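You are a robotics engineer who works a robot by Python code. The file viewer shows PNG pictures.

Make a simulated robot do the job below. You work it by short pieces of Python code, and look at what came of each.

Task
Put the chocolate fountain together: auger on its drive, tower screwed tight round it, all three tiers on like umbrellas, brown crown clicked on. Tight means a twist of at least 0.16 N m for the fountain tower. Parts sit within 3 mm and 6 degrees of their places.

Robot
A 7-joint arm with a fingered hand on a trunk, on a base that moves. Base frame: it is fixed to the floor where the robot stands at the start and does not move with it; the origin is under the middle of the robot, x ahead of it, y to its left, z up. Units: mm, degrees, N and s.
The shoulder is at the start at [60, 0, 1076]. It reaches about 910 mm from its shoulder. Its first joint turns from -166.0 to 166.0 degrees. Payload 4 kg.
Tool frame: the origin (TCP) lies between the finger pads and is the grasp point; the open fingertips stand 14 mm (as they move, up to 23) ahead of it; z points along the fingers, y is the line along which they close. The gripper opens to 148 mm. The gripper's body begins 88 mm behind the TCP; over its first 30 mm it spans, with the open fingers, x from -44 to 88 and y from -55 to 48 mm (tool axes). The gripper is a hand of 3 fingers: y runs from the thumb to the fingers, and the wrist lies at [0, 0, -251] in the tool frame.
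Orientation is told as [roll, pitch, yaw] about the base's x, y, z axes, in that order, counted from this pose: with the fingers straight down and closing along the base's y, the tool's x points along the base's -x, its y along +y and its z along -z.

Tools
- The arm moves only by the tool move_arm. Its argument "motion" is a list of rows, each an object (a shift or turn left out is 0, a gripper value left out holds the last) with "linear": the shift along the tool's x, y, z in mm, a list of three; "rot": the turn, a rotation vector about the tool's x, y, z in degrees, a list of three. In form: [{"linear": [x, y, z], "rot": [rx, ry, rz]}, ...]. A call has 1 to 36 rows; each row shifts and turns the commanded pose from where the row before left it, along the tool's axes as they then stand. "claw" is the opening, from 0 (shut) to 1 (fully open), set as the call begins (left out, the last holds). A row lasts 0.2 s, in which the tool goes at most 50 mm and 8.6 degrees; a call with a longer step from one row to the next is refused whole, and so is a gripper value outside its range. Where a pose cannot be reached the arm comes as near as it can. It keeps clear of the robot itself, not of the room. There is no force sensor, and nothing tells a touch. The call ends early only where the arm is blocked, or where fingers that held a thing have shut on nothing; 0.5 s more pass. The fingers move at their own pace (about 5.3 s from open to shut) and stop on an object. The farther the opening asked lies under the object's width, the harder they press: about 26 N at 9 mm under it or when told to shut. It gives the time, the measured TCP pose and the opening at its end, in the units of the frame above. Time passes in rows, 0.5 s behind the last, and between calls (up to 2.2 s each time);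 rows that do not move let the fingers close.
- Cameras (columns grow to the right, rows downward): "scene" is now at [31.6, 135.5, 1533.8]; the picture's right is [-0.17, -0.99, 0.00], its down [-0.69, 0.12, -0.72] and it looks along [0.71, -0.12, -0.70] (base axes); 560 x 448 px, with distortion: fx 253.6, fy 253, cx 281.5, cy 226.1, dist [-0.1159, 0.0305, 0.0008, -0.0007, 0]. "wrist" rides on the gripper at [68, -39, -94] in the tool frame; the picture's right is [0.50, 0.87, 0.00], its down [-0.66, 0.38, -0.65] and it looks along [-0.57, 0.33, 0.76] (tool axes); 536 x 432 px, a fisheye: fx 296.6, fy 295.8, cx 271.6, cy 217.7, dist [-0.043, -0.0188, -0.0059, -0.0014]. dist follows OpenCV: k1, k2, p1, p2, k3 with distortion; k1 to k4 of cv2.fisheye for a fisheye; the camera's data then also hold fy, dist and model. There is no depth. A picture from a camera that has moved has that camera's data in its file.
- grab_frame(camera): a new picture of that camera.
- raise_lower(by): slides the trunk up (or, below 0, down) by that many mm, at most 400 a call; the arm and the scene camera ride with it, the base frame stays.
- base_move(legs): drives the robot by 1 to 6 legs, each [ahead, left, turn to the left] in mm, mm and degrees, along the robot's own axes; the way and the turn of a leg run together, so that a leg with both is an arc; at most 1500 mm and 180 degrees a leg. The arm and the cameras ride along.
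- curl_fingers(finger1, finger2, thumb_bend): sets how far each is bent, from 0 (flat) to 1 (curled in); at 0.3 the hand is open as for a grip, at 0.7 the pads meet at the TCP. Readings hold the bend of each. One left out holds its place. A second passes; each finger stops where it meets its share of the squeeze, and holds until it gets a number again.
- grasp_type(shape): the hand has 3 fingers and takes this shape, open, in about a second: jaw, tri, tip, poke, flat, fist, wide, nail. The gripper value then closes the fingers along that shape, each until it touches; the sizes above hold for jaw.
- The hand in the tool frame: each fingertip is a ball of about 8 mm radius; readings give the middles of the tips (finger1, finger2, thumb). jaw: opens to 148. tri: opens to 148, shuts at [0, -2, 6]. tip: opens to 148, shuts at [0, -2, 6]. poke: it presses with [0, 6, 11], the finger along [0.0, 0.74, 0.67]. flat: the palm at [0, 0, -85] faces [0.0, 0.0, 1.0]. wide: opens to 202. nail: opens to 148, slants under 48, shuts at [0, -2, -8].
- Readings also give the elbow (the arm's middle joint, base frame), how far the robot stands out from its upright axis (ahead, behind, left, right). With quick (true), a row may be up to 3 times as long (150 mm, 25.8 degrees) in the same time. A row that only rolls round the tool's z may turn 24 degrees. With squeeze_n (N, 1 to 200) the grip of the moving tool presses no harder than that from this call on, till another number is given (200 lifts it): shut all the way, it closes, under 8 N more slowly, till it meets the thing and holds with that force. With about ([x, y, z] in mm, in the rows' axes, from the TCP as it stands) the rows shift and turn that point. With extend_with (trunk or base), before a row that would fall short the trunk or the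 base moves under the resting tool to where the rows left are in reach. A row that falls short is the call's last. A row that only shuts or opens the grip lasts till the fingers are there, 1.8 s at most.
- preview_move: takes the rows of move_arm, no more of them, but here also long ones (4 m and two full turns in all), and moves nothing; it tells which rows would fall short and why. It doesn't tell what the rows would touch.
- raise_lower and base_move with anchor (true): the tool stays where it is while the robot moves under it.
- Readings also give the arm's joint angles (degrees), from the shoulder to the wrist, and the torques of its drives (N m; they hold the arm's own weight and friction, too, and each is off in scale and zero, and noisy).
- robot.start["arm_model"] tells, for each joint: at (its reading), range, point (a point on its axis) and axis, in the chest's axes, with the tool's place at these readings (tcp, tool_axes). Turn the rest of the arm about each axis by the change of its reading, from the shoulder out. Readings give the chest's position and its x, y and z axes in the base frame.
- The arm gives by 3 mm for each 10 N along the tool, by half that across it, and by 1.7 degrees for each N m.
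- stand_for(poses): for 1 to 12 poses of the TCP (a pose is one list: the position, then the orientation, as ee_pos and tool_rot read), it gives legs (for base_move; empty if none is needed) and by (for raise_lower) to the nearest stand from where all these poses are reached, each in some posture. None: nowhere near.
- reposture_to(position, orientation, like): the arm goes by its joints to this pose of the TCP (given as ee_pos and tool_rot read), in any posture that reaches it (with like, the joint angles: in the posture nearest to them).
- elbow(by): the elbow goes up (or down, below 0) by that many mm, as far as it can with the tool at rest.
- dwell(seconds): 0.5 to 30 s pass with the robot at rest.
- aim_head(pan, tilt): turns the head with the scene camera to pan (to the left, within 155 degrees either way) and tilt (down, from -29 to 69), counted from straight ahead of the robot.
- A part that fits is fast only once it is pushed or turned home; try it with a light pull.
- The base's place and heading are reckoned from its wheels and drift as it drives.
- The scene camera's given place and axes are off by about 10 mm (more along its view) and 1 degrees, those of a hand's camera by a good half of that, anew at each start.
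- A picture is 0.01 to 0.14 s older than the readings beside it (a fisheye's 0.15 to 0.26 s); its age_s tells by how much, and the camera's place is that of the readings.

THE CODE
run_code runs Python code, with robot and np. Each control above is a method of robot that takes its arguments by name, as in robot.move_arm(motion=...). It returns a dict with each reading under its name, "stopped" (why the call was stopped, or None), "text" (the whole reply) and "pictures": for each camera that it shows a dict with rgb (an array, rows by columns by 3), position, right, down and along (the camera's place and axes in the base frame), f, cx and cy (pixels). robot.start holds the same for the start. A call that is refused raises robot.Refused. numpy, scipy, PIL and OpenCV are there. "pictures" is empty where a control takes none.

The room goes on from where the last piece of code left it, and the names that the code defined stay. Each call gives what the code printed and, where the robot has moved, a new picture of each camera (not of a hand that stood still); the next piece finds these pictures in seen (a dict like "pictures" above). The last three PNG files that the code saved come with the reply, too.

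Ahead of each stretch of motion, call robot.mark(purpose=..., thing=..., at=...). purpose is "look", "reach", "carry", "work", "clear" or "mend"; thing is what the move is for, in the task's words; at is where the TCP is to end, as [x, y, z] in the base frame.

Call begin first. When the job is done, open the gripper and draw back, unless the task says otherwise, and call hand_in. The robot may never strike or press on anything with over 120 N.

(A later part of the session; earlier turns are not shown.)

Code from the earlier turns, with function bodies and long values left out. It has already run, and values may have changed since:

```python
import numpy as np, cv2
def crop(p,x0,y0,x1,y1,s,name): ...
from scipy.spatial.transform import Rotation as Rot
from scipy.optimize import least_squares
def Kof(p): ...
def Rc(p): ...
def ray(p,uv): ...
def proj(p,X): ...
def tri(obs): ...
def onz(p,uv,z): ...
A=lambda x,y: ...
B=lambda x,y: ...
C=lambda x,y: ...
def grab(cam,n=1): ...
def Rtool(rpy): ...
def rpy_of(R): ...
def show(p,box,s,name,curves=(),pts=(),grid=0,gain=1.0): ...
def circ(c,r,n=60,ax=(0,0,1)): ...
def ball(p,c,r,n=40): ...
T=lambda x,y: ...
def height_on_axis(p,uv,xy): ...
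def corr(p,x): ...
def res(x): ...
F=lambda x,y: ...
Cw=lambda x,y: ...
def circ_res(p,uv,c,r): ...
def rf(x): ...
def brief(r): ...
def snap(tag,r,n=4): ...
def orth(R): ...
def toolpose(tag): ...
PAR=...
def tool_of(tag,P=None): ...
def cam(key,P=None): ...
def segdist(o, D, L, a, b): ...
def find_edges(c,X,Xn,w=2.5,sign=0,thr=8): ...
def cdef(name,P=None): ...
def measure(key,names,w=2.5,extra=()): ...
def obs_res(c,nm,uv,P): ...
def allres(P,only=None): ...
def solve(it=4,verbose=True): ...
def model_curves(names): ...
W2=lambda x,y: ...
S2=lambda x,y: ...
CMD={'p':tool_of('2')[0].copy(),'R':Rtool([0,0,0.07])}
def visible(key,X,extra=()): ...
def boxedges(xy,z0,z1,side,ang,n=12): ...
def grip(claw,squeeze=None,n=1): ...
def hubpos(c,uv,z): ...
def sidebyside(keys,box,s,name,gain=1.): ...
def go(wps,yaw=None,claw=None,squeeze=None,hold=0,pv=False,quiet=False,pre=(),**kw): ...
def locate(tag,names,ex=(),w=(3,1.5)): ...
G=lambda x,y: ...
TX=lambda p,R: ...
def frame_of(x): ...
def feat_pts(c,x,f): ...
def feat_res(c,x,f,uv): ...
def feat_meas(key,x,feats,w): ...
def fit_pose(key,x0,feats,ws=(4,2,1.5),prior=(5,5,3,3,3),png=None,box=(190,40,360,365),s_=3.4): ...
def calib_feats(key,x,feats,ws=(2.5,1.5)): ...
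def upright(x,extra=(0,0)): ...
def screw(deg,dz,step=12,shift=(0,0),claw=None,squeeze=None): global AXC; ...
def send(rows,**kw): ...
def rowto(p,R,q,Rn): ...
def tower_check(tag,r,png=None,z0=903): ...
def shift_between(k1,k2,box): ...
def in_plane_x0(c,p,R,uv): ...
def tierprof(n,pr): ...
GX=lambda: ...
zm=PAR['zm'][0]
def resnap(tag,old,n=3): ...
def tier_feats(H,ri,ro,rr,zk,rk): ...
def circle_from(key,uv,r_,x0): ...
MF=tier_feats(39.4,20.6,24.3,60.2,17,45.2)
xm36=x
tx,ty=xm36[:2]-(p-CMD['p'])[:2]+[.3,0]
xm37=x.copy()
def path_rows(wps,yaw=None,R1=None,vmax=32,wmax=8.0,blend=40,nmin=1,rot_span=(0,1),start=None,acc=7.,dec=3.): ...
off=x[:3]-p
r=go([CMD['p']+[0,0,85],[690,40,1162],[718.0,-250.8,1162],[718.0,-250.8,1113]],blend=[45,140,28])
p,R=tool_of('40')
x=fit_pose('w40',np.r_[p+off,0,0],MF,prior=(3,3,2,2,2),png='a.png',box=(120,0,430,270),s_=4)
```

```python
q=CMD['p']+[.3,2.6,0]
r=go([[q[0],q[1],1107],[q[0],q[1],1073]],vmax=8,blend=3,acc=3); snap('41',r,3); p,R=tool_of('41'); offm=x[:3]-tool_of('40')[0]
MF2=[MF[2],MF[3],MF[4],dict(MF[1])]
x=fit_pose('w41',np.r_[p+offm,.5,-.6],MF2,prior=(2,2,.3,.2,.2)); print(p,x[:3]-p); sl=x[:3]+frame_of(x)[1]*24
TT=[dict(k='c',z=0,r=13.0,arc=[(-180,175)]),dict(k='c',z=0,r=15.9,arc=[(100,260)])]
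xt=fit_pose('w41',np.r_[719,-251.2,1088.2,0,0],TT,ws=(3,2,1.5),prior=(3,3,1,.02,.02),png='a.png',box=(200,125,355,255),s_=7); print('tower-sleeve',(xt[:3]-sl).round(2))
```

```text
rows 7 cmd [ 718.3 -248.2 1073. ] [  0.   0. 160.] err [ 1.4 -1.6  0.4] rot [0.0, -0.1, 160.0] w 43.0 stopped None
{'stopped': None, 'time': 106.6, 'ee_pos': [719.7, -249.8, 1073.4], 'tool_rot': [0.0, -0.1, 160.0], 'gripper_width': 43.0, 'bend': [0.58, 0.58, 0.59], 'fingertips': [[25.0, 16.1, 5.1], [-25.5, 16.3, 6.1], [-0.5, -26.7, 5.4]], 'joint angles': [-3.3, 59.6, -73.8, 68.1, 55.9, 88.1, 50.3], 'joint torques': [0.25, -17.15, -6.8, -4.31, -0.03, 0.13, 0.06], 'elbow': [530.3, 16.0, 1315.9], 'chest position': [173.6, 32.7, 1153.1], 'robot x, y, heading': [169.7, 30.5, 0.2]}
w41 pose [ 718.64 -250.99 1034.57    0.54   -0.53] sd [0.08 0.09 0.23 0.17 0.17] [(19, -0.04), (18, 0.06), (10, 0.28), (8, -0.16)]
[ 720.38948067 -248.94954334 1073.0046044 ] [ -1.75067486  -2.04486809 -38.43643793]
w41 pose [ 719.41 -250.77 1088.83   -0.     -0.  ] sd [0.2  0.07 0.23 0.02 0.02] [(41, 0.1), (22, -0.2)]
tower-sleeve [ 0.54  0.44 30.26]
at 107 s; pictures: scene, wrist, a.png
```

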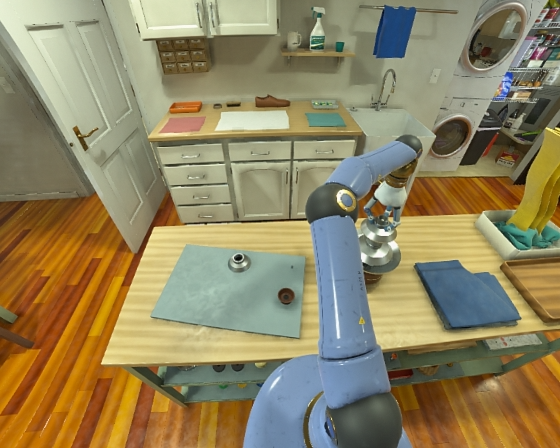

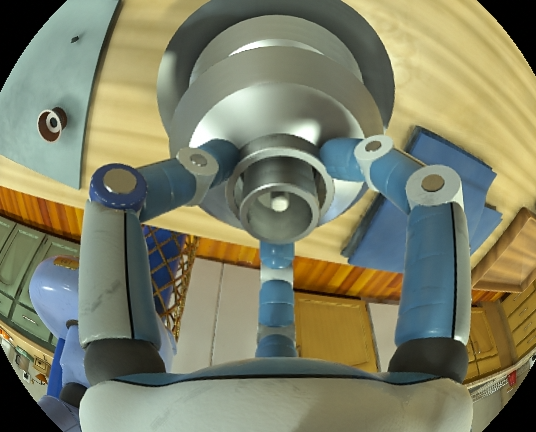

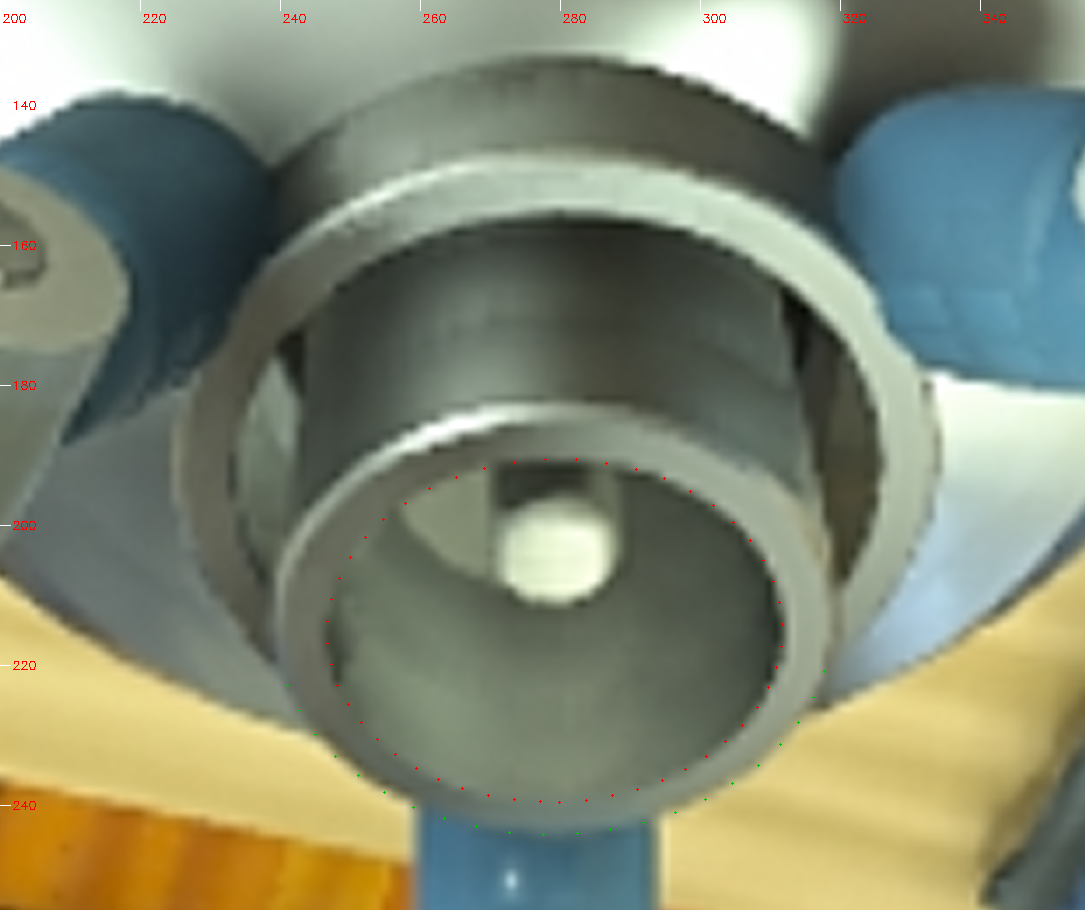

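```python
r=go([CMD['p']+[.45,.4,-3],CMD['p']+[.45,.4,-12]],vmax=4,blend=1,acc=3,quiet=True); snap('42',r,1); p,R=tool_of('42'); print(r['joint torques'])
x2=fit_pose('w42',np.r_[p+offm,.5,-.6],MF2,prior=(2,2,2,2,2)); print(x2[:3]-p)
assert p[2]-CMD['p'][2]<2.2 and np.abs(x2[3:]-x[3:]).max()<2 and abs((x2[2]-p[2])-offm[2])<2.2
r=go([CMD['p']+[0,0,-37.5]],vmax=7,acc=3,dec=1.5); snap('43',r,3); p,R=tool_of('43')
x=fit_pose('w43',np.r_[p+offm,.5,-.6],MF2,prior=(2,2,1,1,1)); print(p,x[:3]-p); sl=x[:3]+frame_of(x)[1]*24
xt=fit_pose('w43',np.r_[p[:2]+[-1.5,-2.2],1088.2,0,0],TT,ws=(4,2,1.5),prior=(3,3,2,.02,.02),png='a.png',box=(170,100,380,365),s_=4); print('tower-sleeve',(xt[:3]-sl).round(2))
```

```text
rows 4 cmd [ 718.8 -247.8 1061. ] [  0.   0. 160.] err [ 1.5 -1.7  0.9] rot [0.0, -0.2, 160.0] w 43.0 stopped None
[0.1, -16.86, -6.6, -4.22, 0.1, -0.13, -0.01]
w42 pose [ 718.8  -251.25 1023.81    0.88   -0.4 ] sd [0.1  0.12 0.37 0.34 0.28] [(19, 0.1), (17, 0.17), (10, 0.15), (7, -0.43)]
[ -1.82518721  -2.27606676 -38.16716267]
rows 8 cmd [ 718.8 -247.8 1023.5] [  0.   0. 160.] err [ 0.8 -2.2  2.7] rot [0.1, -0.1, 160.0] w 43.3 stopped None
{'stopped': None, 'time': 109.6, 'ee_pos': [719.5, -250.0, 1026.2], 'tool_rot': [0.1, -0.1, 160.0], 'gripper_width': 43.3, 'bend': [0.58, 0.58, 0.6], 'fingertips': [[25.0, 16.1, 5.1], [-26.3, 16.2, 4.6], [-0.5, -26.7, 5.4]], 'joint angles': [-4.3, 63.1, -72.5, 72.4, 58.8, 83.1, 48.2], 'joint torques': [-0.38, -14.99, -5.76, -3.2, 0.25, -0.04, -0.02], 'elbow': [540.8, 23.1, 1296.6], 'chest position': [171.3, 32.4, 1153.6], 'robot x, y, heading': [169.7, 30.5, 0.2]}
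w43 pose [ 717.74 -251.81  988.97    1.62   -0.12] sd [0.11 0.1  0.23 0.26 0.25] [(21, -0.16), (15, 0.24), (10, 0.4), (5, -0.2)]
[ 719.87204237 -249.40838505 1026.5239254 ] [ -2.13323092  -2.40159104 -37.55778493]
w43 pose [ 718.41 -251.8  1089.43    0.      0.  ] sd [0.19 0.05 0.1  0.02 0.02] [(45, 0.12), (19, -0.29)]
tower-sleeve [-0.01  0.06 76.47]
at 110 s; pictures: scene, wrist, a.png
```

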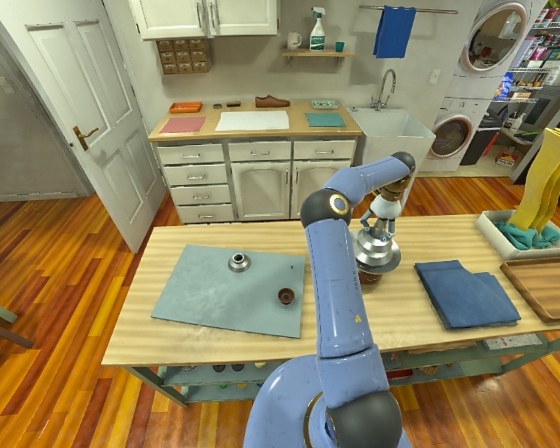

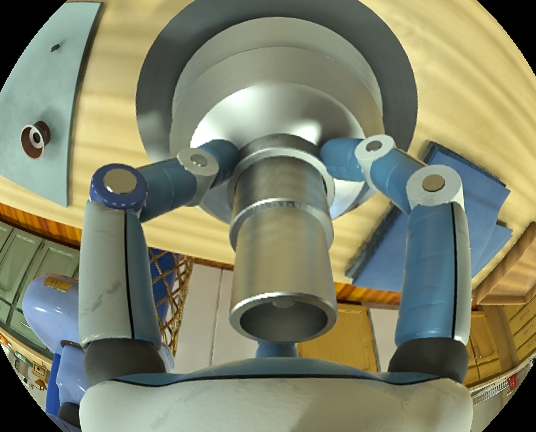

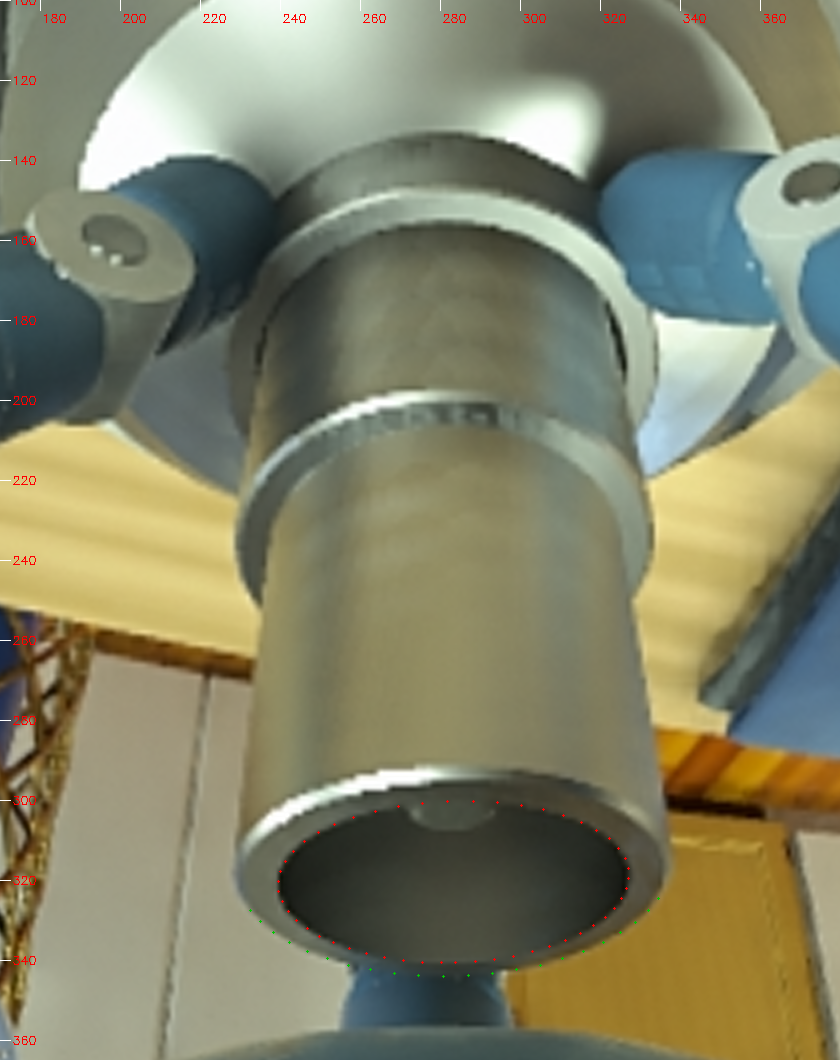

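```python
robot.mark(purpose='clear',thing='middle tier',at=[719,-250,1125])
r=go([CMD['p']+[0,-1,2]],claw=0.48,hold=1,quiet=True); snap('44',r,2); p,R=tool_of('44')
x=fit_pose('w44',x,MF2,prior=(2,2,2,2,2)); print(p,x[:3]-p)
sx,sy=PAR['small']; print(sx,sy)
robot.mark(purpose='reach',thing='small tier',at=[float(sx),float(sy),863])
r=go([CMD['p']*[1,1,0]+[0,0,1152],[775,110,1050],[sx-3.2,sy+.6,950],[sx-3.2,sy+.6,895]],blend=[35,120,40]); snap('45',r,3); p,R=tool_of('45')
SF=tier_feats(34,16.9,20.6,45.2,13,35.2); SF[4]['r']=21
x=fit_pose('w45',np.r_[PAR['small'],zm,0,0],SF,ws=(4,2,1.5),prior=(3,3,.7,.02,.02),png='a.png',box=(170,30,380,230),s_=5); print(p,x[:3]-p)
```

```text
rows 2 cmd [ 718.8 -248.8 1025.5] [  0.   0. 160.] err [ 1.  -1.3  1.4] rot [0.0, -0.1, 160.0] w 49.2 stopped None
w44 pose [ 718.37 -251.66  989.14    1.74    0.34] sd [0.12 0.09 0.19 0.24 0.22] [(22, -0.17), (16, 0.24), (11, 0.27), (6, -0.02)]
[ 720.5413119  -249.41425645 1027.26632762] [ -2.17521341  -2.24508851 -38.12452035]
821.5322831398228 220.28034186639843
rows 29 cmd [818.3 220.9 895. ] [  0.   0. 160.] err [ 2.2 -2.2  1.2] rot [0.0, -0.1, 160.0] w 71.0 stopped None
{'stopped': None, 'time': 117.0, 'ee_pos': [820.5, 218.7, 896.2], 'tool_rot': [0.0, -0.1, 160.0], 'gripper_width': 71.0, 'bend': [0.51, 0.51, 0.51], 'fingertips': [[36.4, 21.8, 5.9], [-37.3, 22.3, 5.5], [0.5, -43.0, 5.3]], 'joint angles': [-42.9, 79.7, -67.9, 56.2, 68.8, 78.0, 101.1], 'joint torques': [0.64, -18.72, -6.07, -2.77, -0.02, 0.07, 0.02], 'elbow': [498.8, 238.6, 1202.0], 'chest position': [173.0, 33.1, 1154.4], 'robot x, y, heading': [169.7, 30.5, 0.2]}
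w45 pose [820.74 219.83 830.99   0.01   0.  ] sd [0.1  0.06 0.26 0.02 0.02] [(18, 0.29), (8, -0.27), (32, 0.15), (21, -0.32), (18, 0.19), (17, 0.12)]
[821.12869965 219.46837053 896.58907081] [ -0.38763546   0.35905284 -65.60334836]
at 117 s; pictures: scene, wrist, a.png
```

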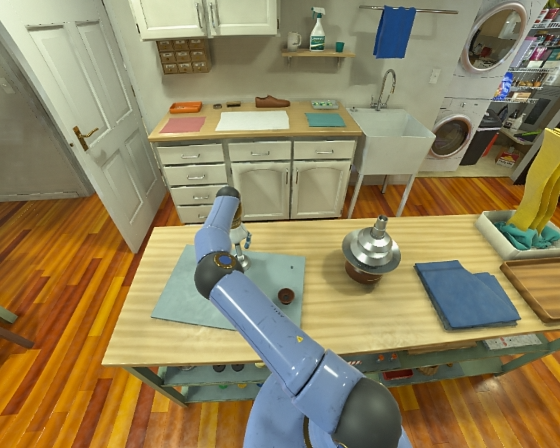

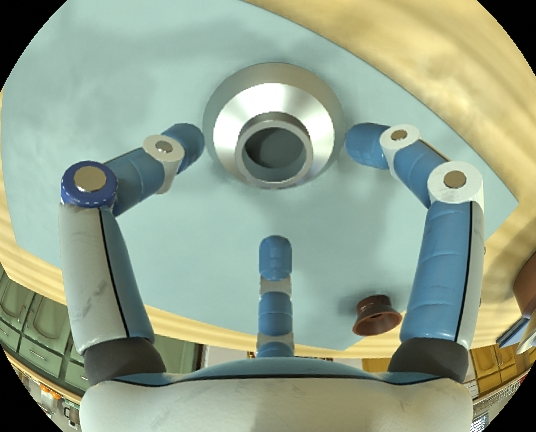

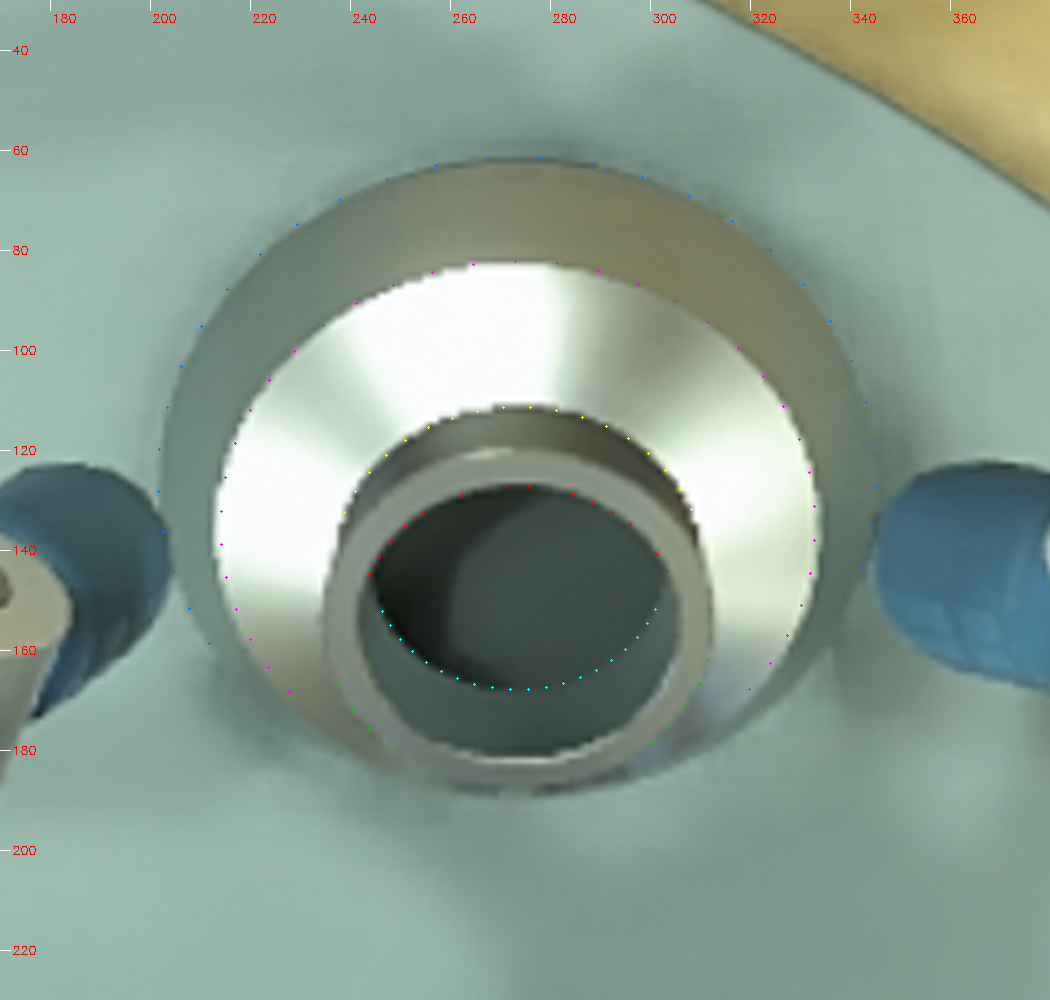

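```python
r=go([CMD['p']+[-.4,.3,-32.2]],vmax=8,acc=4,claw=.38,quiet=True); snap('46',r,2); p,R=tool_of('46')
x=fit_pose('w46',np.r_[p[:2],p[2]-34,0,0],SF,ws=(4,2,1.5),prior=(3,3,.7,.02,.02)); print(p,x[:3]-p)
assert np.abs((x[:3]-p)-[0,0,-34]).max()<2.2
calib_feats('w46',x,SF)
r=grip(0,14); snap('47',r,2); p,R=tool_of('47')
x=fit_pose('w47',x,SF,prior=(3,3,2,2,2),png='a.png',box=(150,30,400,260),s_=4.5); print(p,x[:3]-p); off=x[:3]-p
```

```text
rows 6 cmd [817.9 221.2 862.8] [  0.   0. 160.] err [ 3.7 -2.8  1.3] rot [0.1, -0.2, 160.0] w 56.2 stopped None
w46 pose [821.6  219.85 828.63   0.01   0.  ] sd [0.12 0.07 0.21 0.03 0.02] [(18, 0.5), (7, 0.66), (12, -0.75), (19, -0.32), (18, 0.55), (20, 0.33)]
[821.86188132 219.78433324 863.87844038] [ -0.2629697    0.06067629 -35.25305587]
[(34, 17.14), (34, 20.98), (13, 34.83), (1.5, 45.07), (22, 21.27), (18.5, 17.08)]
{'stopped': None, 'time': 120.1, 'ee_pos': [821.5, 218.4, 864.4], 'tool_rot': [0.1, -0.1, 159.9], 'gripper_width': 37.4, 'bend': [0.6, 0.6, 0.6], 'fingertips': [[23.7, 14.4, 4.4], [-22.9, 12.4, 4.2], [-0.5, -25.2, 5.1]], 'joint angles': [-42.3, 82.3, -66.0, 55.5, 69.4, 75.2, 101.3], 'joint torques': [0.07, -19.17, -6.47, -2.85, 0.1, -0.01, 0.0], 'elbow': [502.7, 229.5, 1186.0], 'chest position': [173.1, 33.1, 1154.4], 'robot x, y, heading': [169.7, 30.5, 0.2]}
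w47 pose [821.46 218.86 830.9   -0.06  -0.44] sd [0.12 0.09 0.17 0.18 0.26] [(12, -0.11), (8, -0.29), (14, -0.08), (17, 0.09), (10, 0.12), (20, 0.06)]
[821.78712704 219.75468169 864.15610347] [ -0.32779923  -0.89857307 -33.25841711]
at 120 s; pictures: scene, wrist, a.png
```

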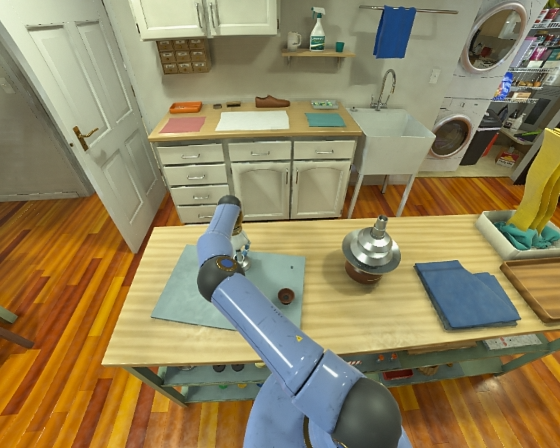

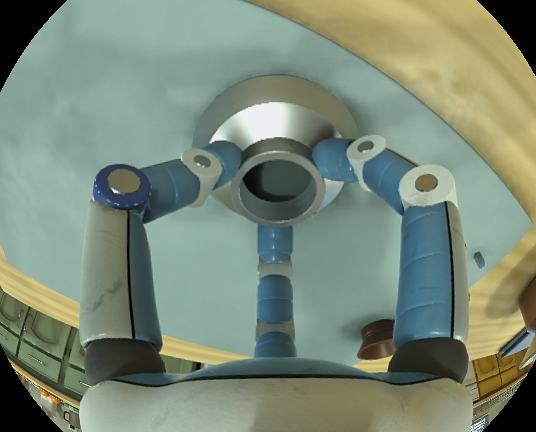

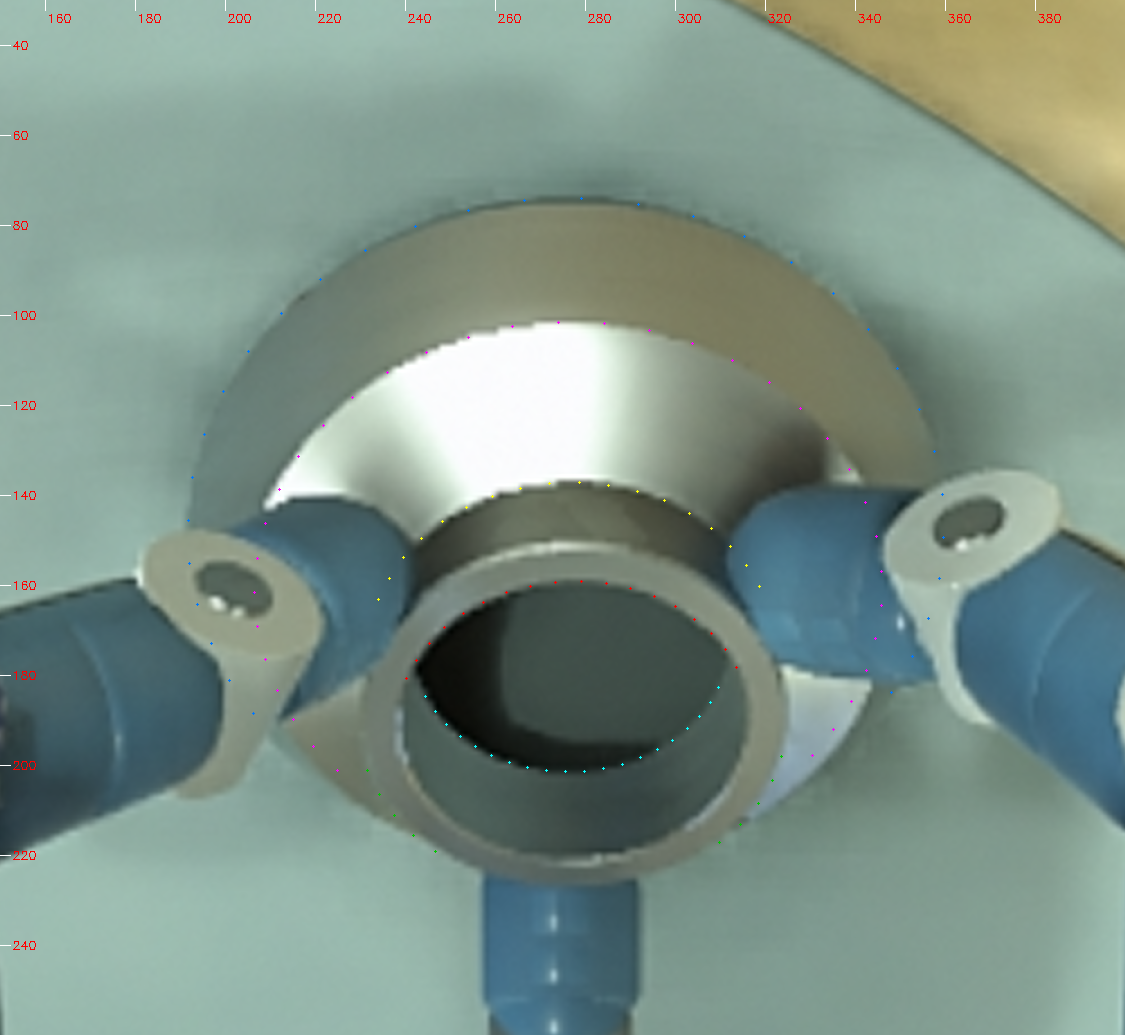

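```python
robot.mark(purpose='carry',thing='small tier',at=[719,-251,1069])
r=go([CMD['p']+[-5,0,80],[730,-20,1152],[717.3,-249.0,1152],[717.3,-249.0,1108.5]],blend=[42,120,26]); snap('48',r,3); p,R=tool_of('48')
x=fit_pose('w48',np.r_[p+off,0,0],SF,prior=(3,3,2,2,2)); print(p,x[:3]-p); sl=x[:3]+frame_of(x)[1]*18.5; offs=x[:3]-p
TT2=[dict(k='c',z=0,r=13.0,arc=[(110,250)]),dict(k='c',z=0,r=15.8,arc=[(115,245)])]
xt=fit_pose('w48',np.r_[719,-251.2,1088.7,0,0],TT2,ws=(2.5,2,1.5),prior=(3,3,.5,.02,.02),png='a.png',box=(215,125,340,235),s_=9); print('tower-sleeve',(xt[:3]-sl).round(2))
GF=[dict(k='c',z=0,r=PAR['F.rim'][1],arc=[(-110,110)])]
for k in('w48','w41','w40'): fit_pose(k,np.r_[719,-251.2,zm+PAR['F.rim'][0],0,0],GF,prior=(3,3,.5,.02,.02))
```

```text
rows 28 cmd [ 717.3 -249.  1108.5] [  0.   0. 160.] err [ 1.  -2.6  0.9] rot [0.0, -0.2, 160.0] w 37.7 stopped None
{'stopped': None, 'time': 126.0, 'ee_pos': [718.3, -251.6, 1109.4], 'tool_rot': [0.0, -0.2, 160.0], 'gripper_width': 37.7, 'bend': [0.6, 0.61, 0.6], 'fingertips': [[23.5, 12.4, 5.1], [-22.9, 12.4, 4.2], [-0.5, -25.2, 5.1]], 'joint angles': [-1.7, 57.4, -74.6, 63.7, 54.4, 92.3, 52.0], 'joint torques': [-0.25, -16.77, -6.32, -4.03, 0.02, 0.01, -0.02], 'elbow': [519.4, 6.7, 1326.4], 'chest position': [173.1, 31.9, 1154.0], 'robot x, y, heading': [169.7, 30.5, 0.2]}
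w48 pose [ 718.9  -251.91 1076.4     0.19   -0.3 ] sd [0.1  0.09 0.16 0.17 0.25] [(11, -0.11), (7, -0.49), (15, -0.12), (19, -0.01), (9, 0.4), (20, 0.09)]
[ 719.08268604 -251.21029011 1109.21830518] [ -0.18440486  -0.70223459 -32.82255837]
w48 pose [ 719.38 -251.76 1088.84   -0.     -0.  ] sd [0.39 0.12 0.5  0.02 0.02] [(12, -0.01), (18, 0.06)]
tower-sleeve [ 0.42  0.25 -6.06]
w48 pose [ 717.64 -252.23  934.73   -0.     -0.  ] sd [0.26 0.14 0.43 0.02 0.02] [(22, -0.02)]
w41 pose [ 718.05 -251.3   936.04    0.     -0.  ] sd [0.24 0.13 0.34 0.02 0.02] [(20, -0.08)]
w40 pose [ 717.62 -251.08  936.26    0.     -0.  ] sd [0.28 0.16 0.41 0.02 0.02] [(18, -0.03)]
at 126 s; pictures: scene, wrist, a.png
```

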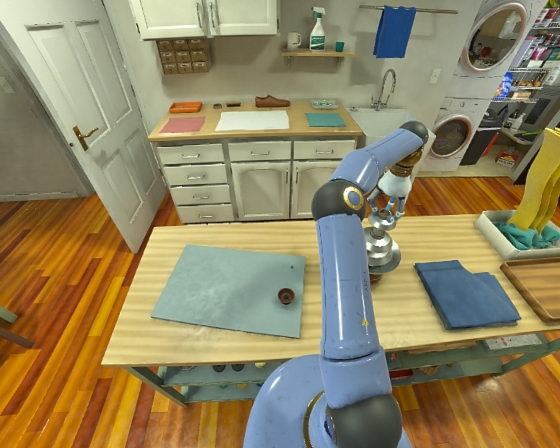

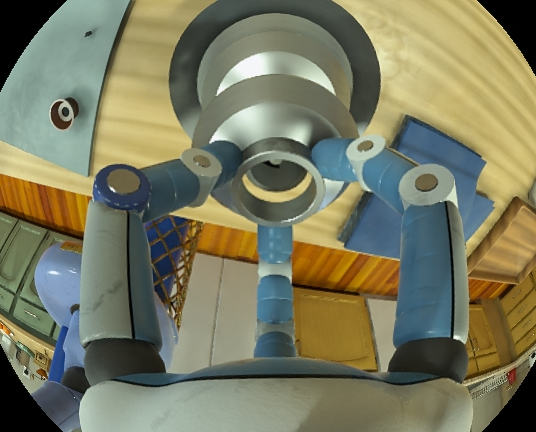

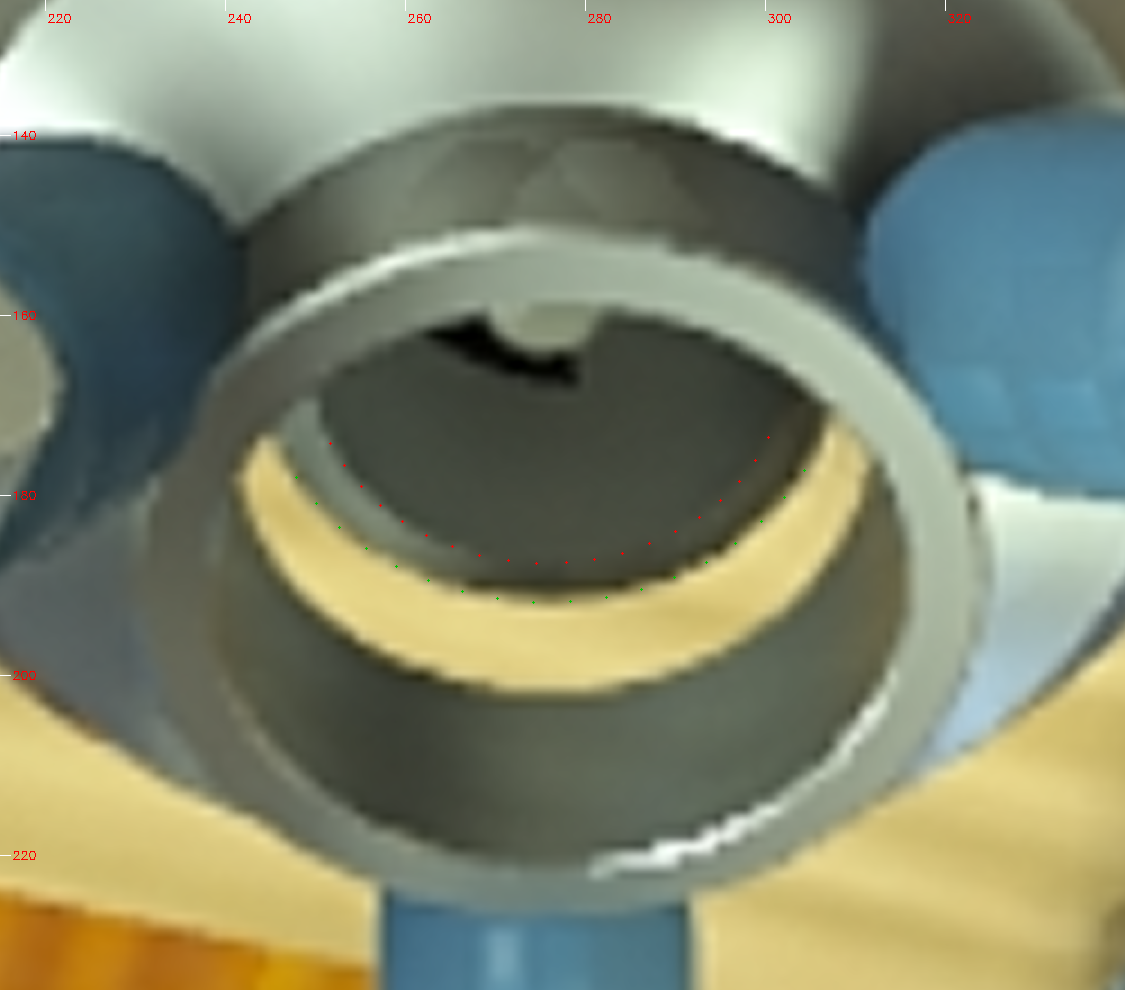

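```python
SF2=[SF[2],SF[3],SF[4],SF[1],dict(SF[0],s=0)]
r=go([CMD['p']+[.2,.25,-3],CMD['p']+[.2,.25,-12]],vmax=4,blend=1,acc=3,quiet=True); snap('49',r,1); p,R=tool_of('49'); print(r['joint torques'])
x2=fit_pose('w49',np.r_[p+offs,x[3:]],SF2,prior=(2,2,2,2,2)); print(x2[:3]-p)
assert p[2]-CMD['p'][2]<2.3 and np.abs(x2[3:]-x[3:]).max()<2 and abs((x2[2]-p[2])-offs[2])<2.2
r=go([CMD['p']+[0,0,-29]],vmax=7,acc=3,dec=1.5); snap('50',r,3); p,R=tool_of('50')
x=fit_pose('w50',np.r_[p+offs,x[3:]],SF2,prior=(2,2,1,1,1)); print(p,x[:3]-p); sl=x[:3]+frame_of(x)[1]*18.5
xt=fit_pose('w50',np.r_[p[:2]+offs[:2],1088.7,0,0],TT,ws=(4,2,1.5),prior=(3,3,2,.02,.02),png='a.png',box=(190,100,360,270),s_=6); print('tower-sleeve',(xt[:3]-sl).round(2))
cx,cy=PAR['crown']
def crownprof(pr): return [circ([cx,cy,zm+z],rr,40) for z,rr in pr]
show(cam('w45'),(345,285,410,345),16,'b.png',crownprof([(0,20),(14,20),(29,27)]),grid=10,gain=1.6)
```

```text
rows 4 cmd [ 717.5 -248.8 1096.5] [  0.   0. 160.] err [ 1.1 -0.3  1.2] rot [0.0, -0.2, 160.0] w 37.7 stopped None
[-0.7, -16.92, -6.05, -4.2, 0.36, 0.01, -0.02]
w49 pose [ 718.39 -250.17 1063.84   -0.64   -0.42] sd [0.11 0.13 0.3  0.28 0.31] [(14, -0.07), (18, 0.04), (10, 0.15), (10, -0.14), (11, -0.01)]
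[ -0.33496917  -0.83992749 -33.73729412]
rows 7 cmd [ 717.5 -248.8 1067.5] [  0.   0. 160.] err [ 1.1 -2.2  0.9] rot [0.0, -0.2, 160.0] w 37.6 stopped None
{'stopped': None, 'time': 128.9, 'ee_pos': [718.6, -250.9, 1068.4], 'tool_rot': [0.0, -0.2, 160.0], 'gripper_width': 37.6, 'bend': [0.6, 0.61, 0.6], 'fingertips': [[23.9, 12.8, 5.3], [-22.3, 13.5, 4.6], [-0.5, -25.2, 5.1]], 'joint angles': [-3.2, 59.3, -72.7, 68.8, 55.3, 87.0, 50.2], 'joint torques': [-0.1, -16.01, -6.02, -4.21, 0.13, 0.14, 0.07], 'elbow': [528.4, 13.9, 1313.3], 'chest position': [172.8, 31.9, 1154.0], 'robot x, y, heading': [169.7, 30.5, 0.2]}
w50 pose [ 719.17 -250.78 1036.81    0.83   -0.34] sd [0.1  0.12 0.46 0.35 0.26] [(17, -0.17), (17, 0.06), (10, 0.17), (5, -0.05), (14, -0.05)]
[ 719.22746233 -250.1087289  1068.69414461] [ -0.06057351  -0.67550861 -31.88666102]
w50 pose [ 719.6  -251.12 1089.11   -0.      0.  ] sd [0.2  0.06 0.21 0.02 0.02] [(42, 0.07), (20, -0.18)]
tower-sleeve [ 0.17 -0.22 33.8 ]
at 129 s; pictures: scene, wrist, a.png, b.png
```

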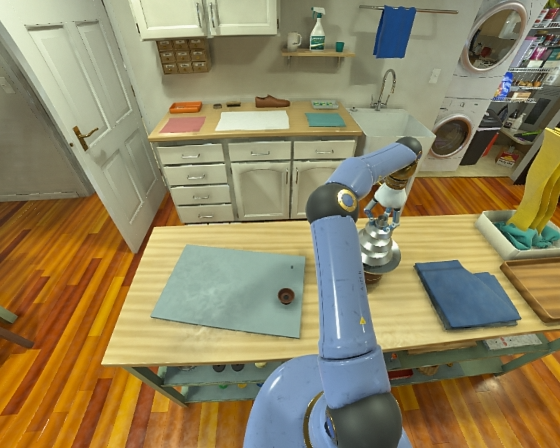

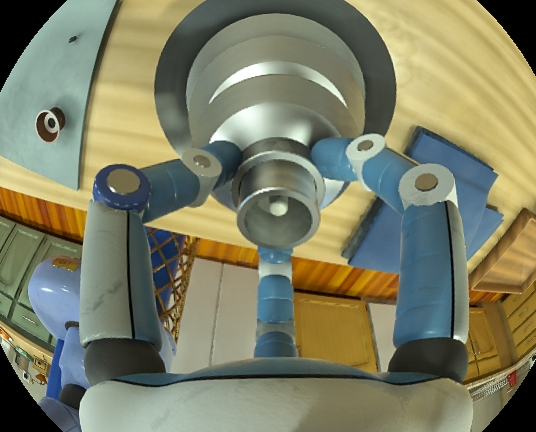

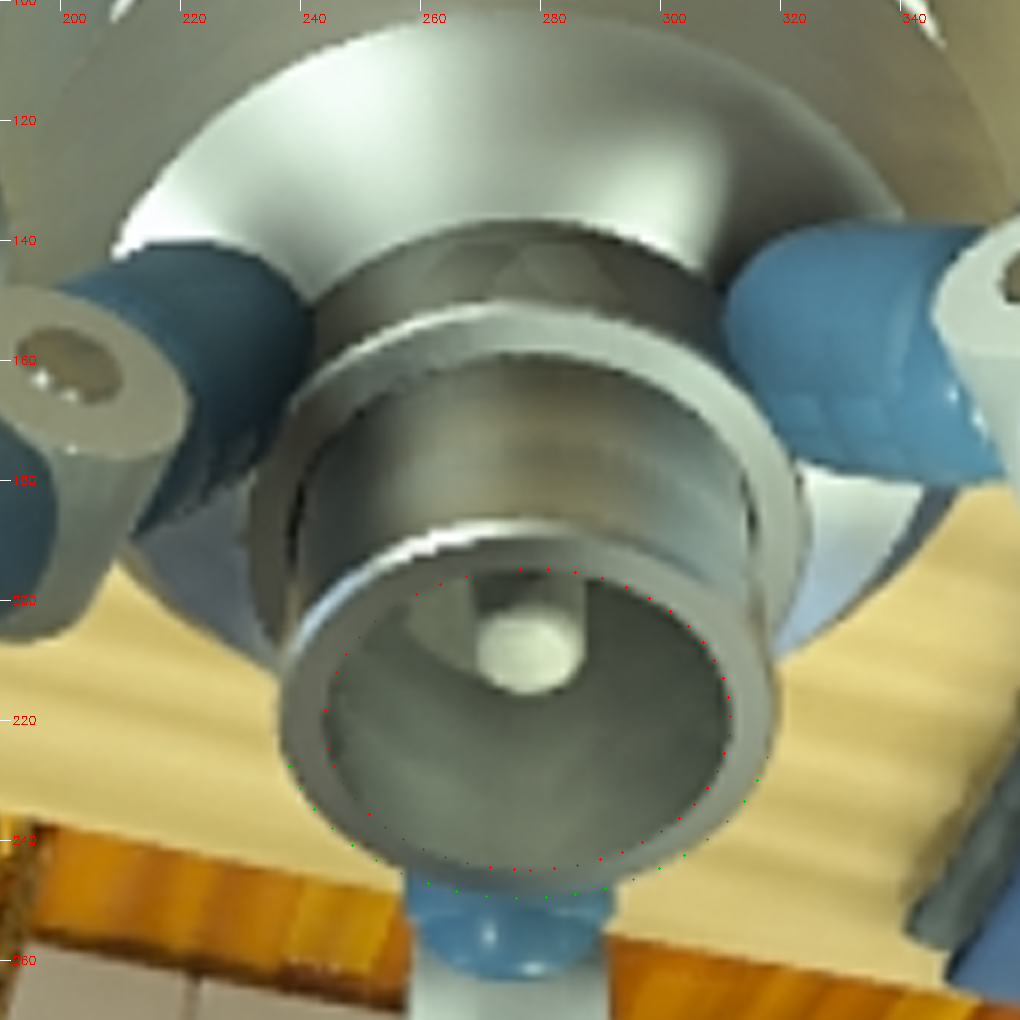

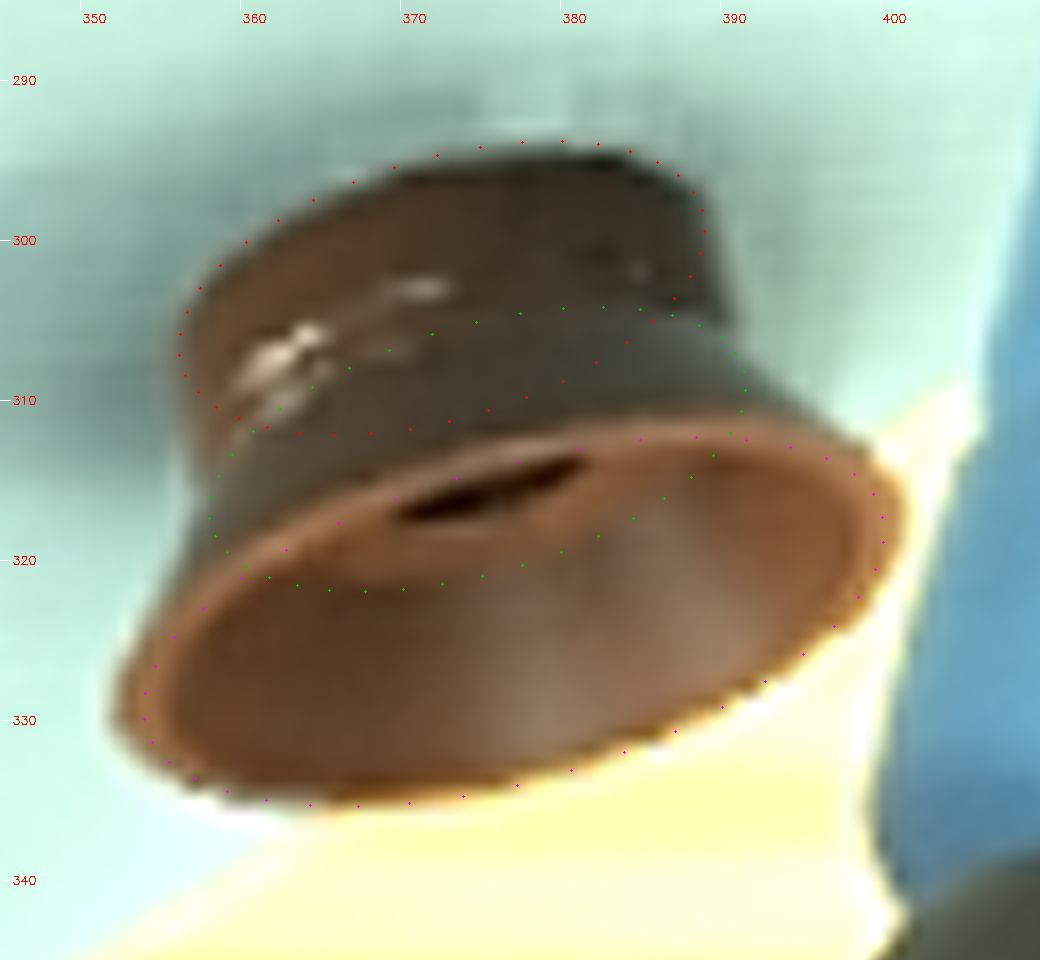

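```python
robot.mark(purpose='clear',thing='small tier',at=[719,-250,1125])
r=grip(0.53); snap('51',r,2); p,R=tool_of('51')
x=fit_pose('w51',x,SF2,prior=(2,2,2,2,2)); print(p,x[:3]-p)
xt=fit_pose('w51',xt,TT,ws=(3,2,1.5),prior=(3,3,2,.02,.02)); print('tower-sleeve',(xt[:3]-(x[:3]+frame_of(x)[1]*18.5)).round(2))
robot.mark(purpose='reach',thing='brown crown',at=[float(cx),float(cy),845])
r=go([CMD['p']*[1,1,0]+[0,0,1155],[660,-30,1090],[cx-3,cy+1.2,970],[cx-3,cy+1.2,890]],blend=[35,90,45]); snap('52',r,3); p,R=tool_of('52')
CF=[dict(k='c',z=29,r=28,arc=[(-180,175)],s=1)]
x=fit_pose('w52',np.r_[cx,cy,zm,0,0],CF,ws=(5,2,1.5),prior=(3,3,.3,.02,.02)); print(p,x[:3]-p)
show(cam('w52'),(200,80,350,220),7,'a.png',[circ(x[:3]+[0,0,z],rr,40) for z,rr in[(29,28),(29,25),(15,17),(15,9),(0,20),(12,9)]],grid=10,gain=1.3)
show(cam('s52'),(335,205,410,295),10,'b.png')
```

```text
{'stopped': None, 'time': 130.4, 'ee_pos': [718.8, -250.9, 1068.1], 'tool_rot': [0.0, -0.1, 160.0], 'gripper_width': 77.9, 'bend': [0.49, 0.49, 0.49], 'fingertips': [[40.1, 22.9, 6.4], [-41.9, 24.0, 5.9], [0.1, -47.1, 5.7]], 'joint angles': [-3.2, 59.3, -72.7, 68.8, 55.3, 86.9, 50.2], 'joint torques': [0.11, -16.49, -6.52, -4.18, 0.05, 0.02, 0.01], 'elbow': [528.4, 13.9, 1313.3], 'chest position': [173.0, 31.9, 1154.0], 'robot x, y, heading': [169.7, 30.5, 0.2]}
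w51 pose [ 719.23 -250.99 1038.52    2.24    0.39] sd [0.12 0.09 0.24 0.24 0.2 ] [(30, 0.09), (16, -0.16), (18, 0.16), (2, -0.02), (17, 0.07)]
[ 719.46564601 -250.10935348 1068.36276643] [ -0.23588564  -0.88264469 -29.84081761]
w51 pose [ 719.7  -251.09 1089.54   -0.      0.  ] sd [0.21 0.07 0.23 0.02 0.02] [(38, 0.1), (22, -0.18)]
tower-sleeve [-0.25 -0.22 32.53]
rows 24 cmd [633.1  71.9 890. ] [  0.   0. 160.] err [ 1.5 -2.5  0.8] rot [0.0, -0.2, 159.9] w 78.0 stopped None
{'stopped': None, 'time': 135.5, 'ee_pos': [634.6, 69.4, 890.8], 'tool_rot': [0.0, -0.2, 159.9], 'gripper_width': 78.0, 'bend': [0.49, 0.49, 0.49], 'fingertips': [[40.1, 22.9, 6.4], [-41.9, 24.0, 5.9], [0.1, -47.1, 5.7]], 'joint angles': [-57.5, 64.8, -69.9, 117.8, 74.7, 61.8, 58.3], 'joint torques': [0.06, -13.2, -6.9, -1.95, 0.06, 0.0, -0.05], 'elbow': [428.7, 273.0, 1288.1], 'chest position': [173.0, 32.7, 1154.1], 'robot x, y, heading': [169.7, 30.5, 0.2]}
w52 pose [639.09  71.11 832.4    0.    -0.  ] sd [0.13 0.07 0.22 0.02 0.02] [(50, -0.01)]
[634.5056405   69.82487907 890.85654853] [  4.58558235   1.29001547 -58.4562362 ]
at 136 s; pictures: scene, wrist, a.png, b.png
```

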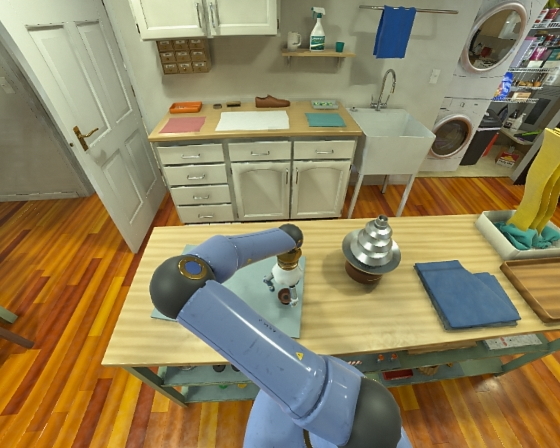

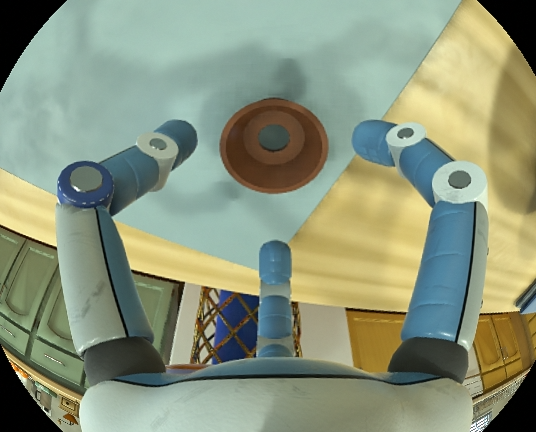

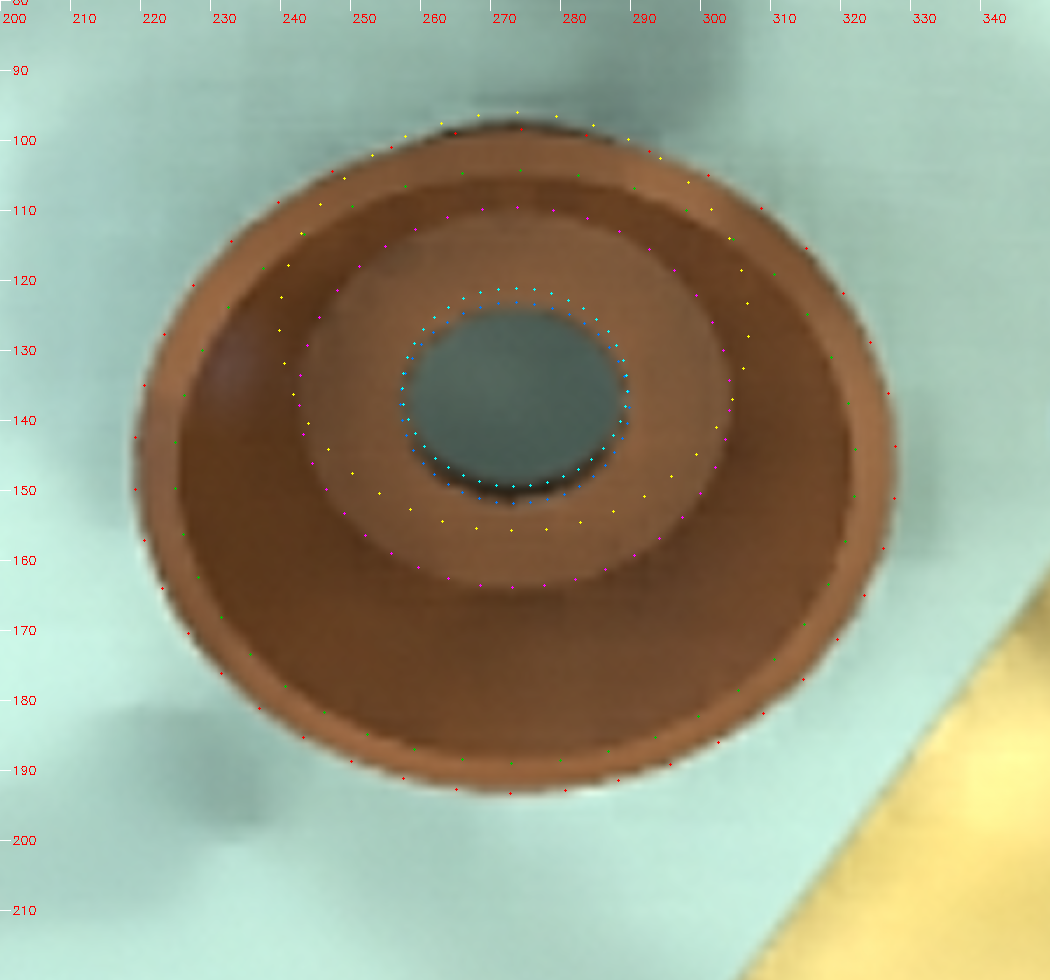

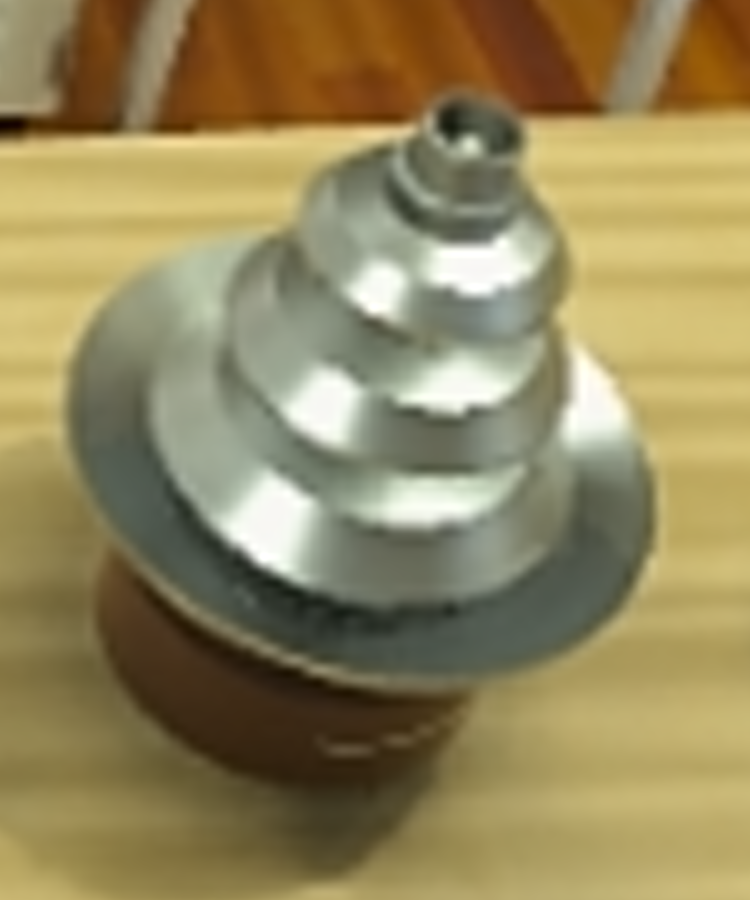

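```python
keys=['w52','w45','w46','w33','w34','w41','w48','w4','w16','w21','w2']; y=np.r_[cx,cy,zm+30,28.5]
for w in(3,1.5):
    M={k:feat_meas(k,np.r_[y[:3],0,0],[dict(k='c',z=0,r=y[3],arc=[(60,300)],s=1)],w)[0] for k in keys}
    def f(z):
        out=[z[4:]/.7]
        for i,k in enumerate(keys):
            if len(M[k])>3: out.append(feat_res(cam(k),np.r_[z[:3]+z[4+3*i:7+3*i],0,0],dict(k='c',z=0,r=z[3]),M[k])/.6)
        return np.concatenate(out)
    s=least_squares(f,np.r_[y,np.zeros(3*len(keys))],loss='soft_l1'); y=s.x[:4]
print(y.round(2),y[2]-zm,[len(M[k]) for k in keys]); print(s.x[4:].reshape(-1,3).round(1))
crown52=y[:3]+s.x[4:7]; print('top rel tool',crown52-p)
```

```text
[637.51  70.87 857.47  25.42] 28.170329720746963 [33, 8, 0, 34, 34, 34, 34, 14, 33, 0, 31]
[[-0.4 -0.1  0.2]
 [-0.5  0.3  0.7]
 [-0.  -0.   0. ]
 [ 0.5 -0.2 -0.8]
 [-0.2 -0.3 -0.5]
 [ 0.3  0.1 -0.1]
 [ 0.1 -0.6 -1.1]
 [ 0.  -0.  -0. ]
 [ 0.   0.3  1.7]
 [-0.  -0.  -0. ]
 [-0.   0.7  0.3]]
top rel tool [  2.58912255   0.95591788 -33.1630698 ]
at 136 s; pictures: none, as the robot has not moved
```

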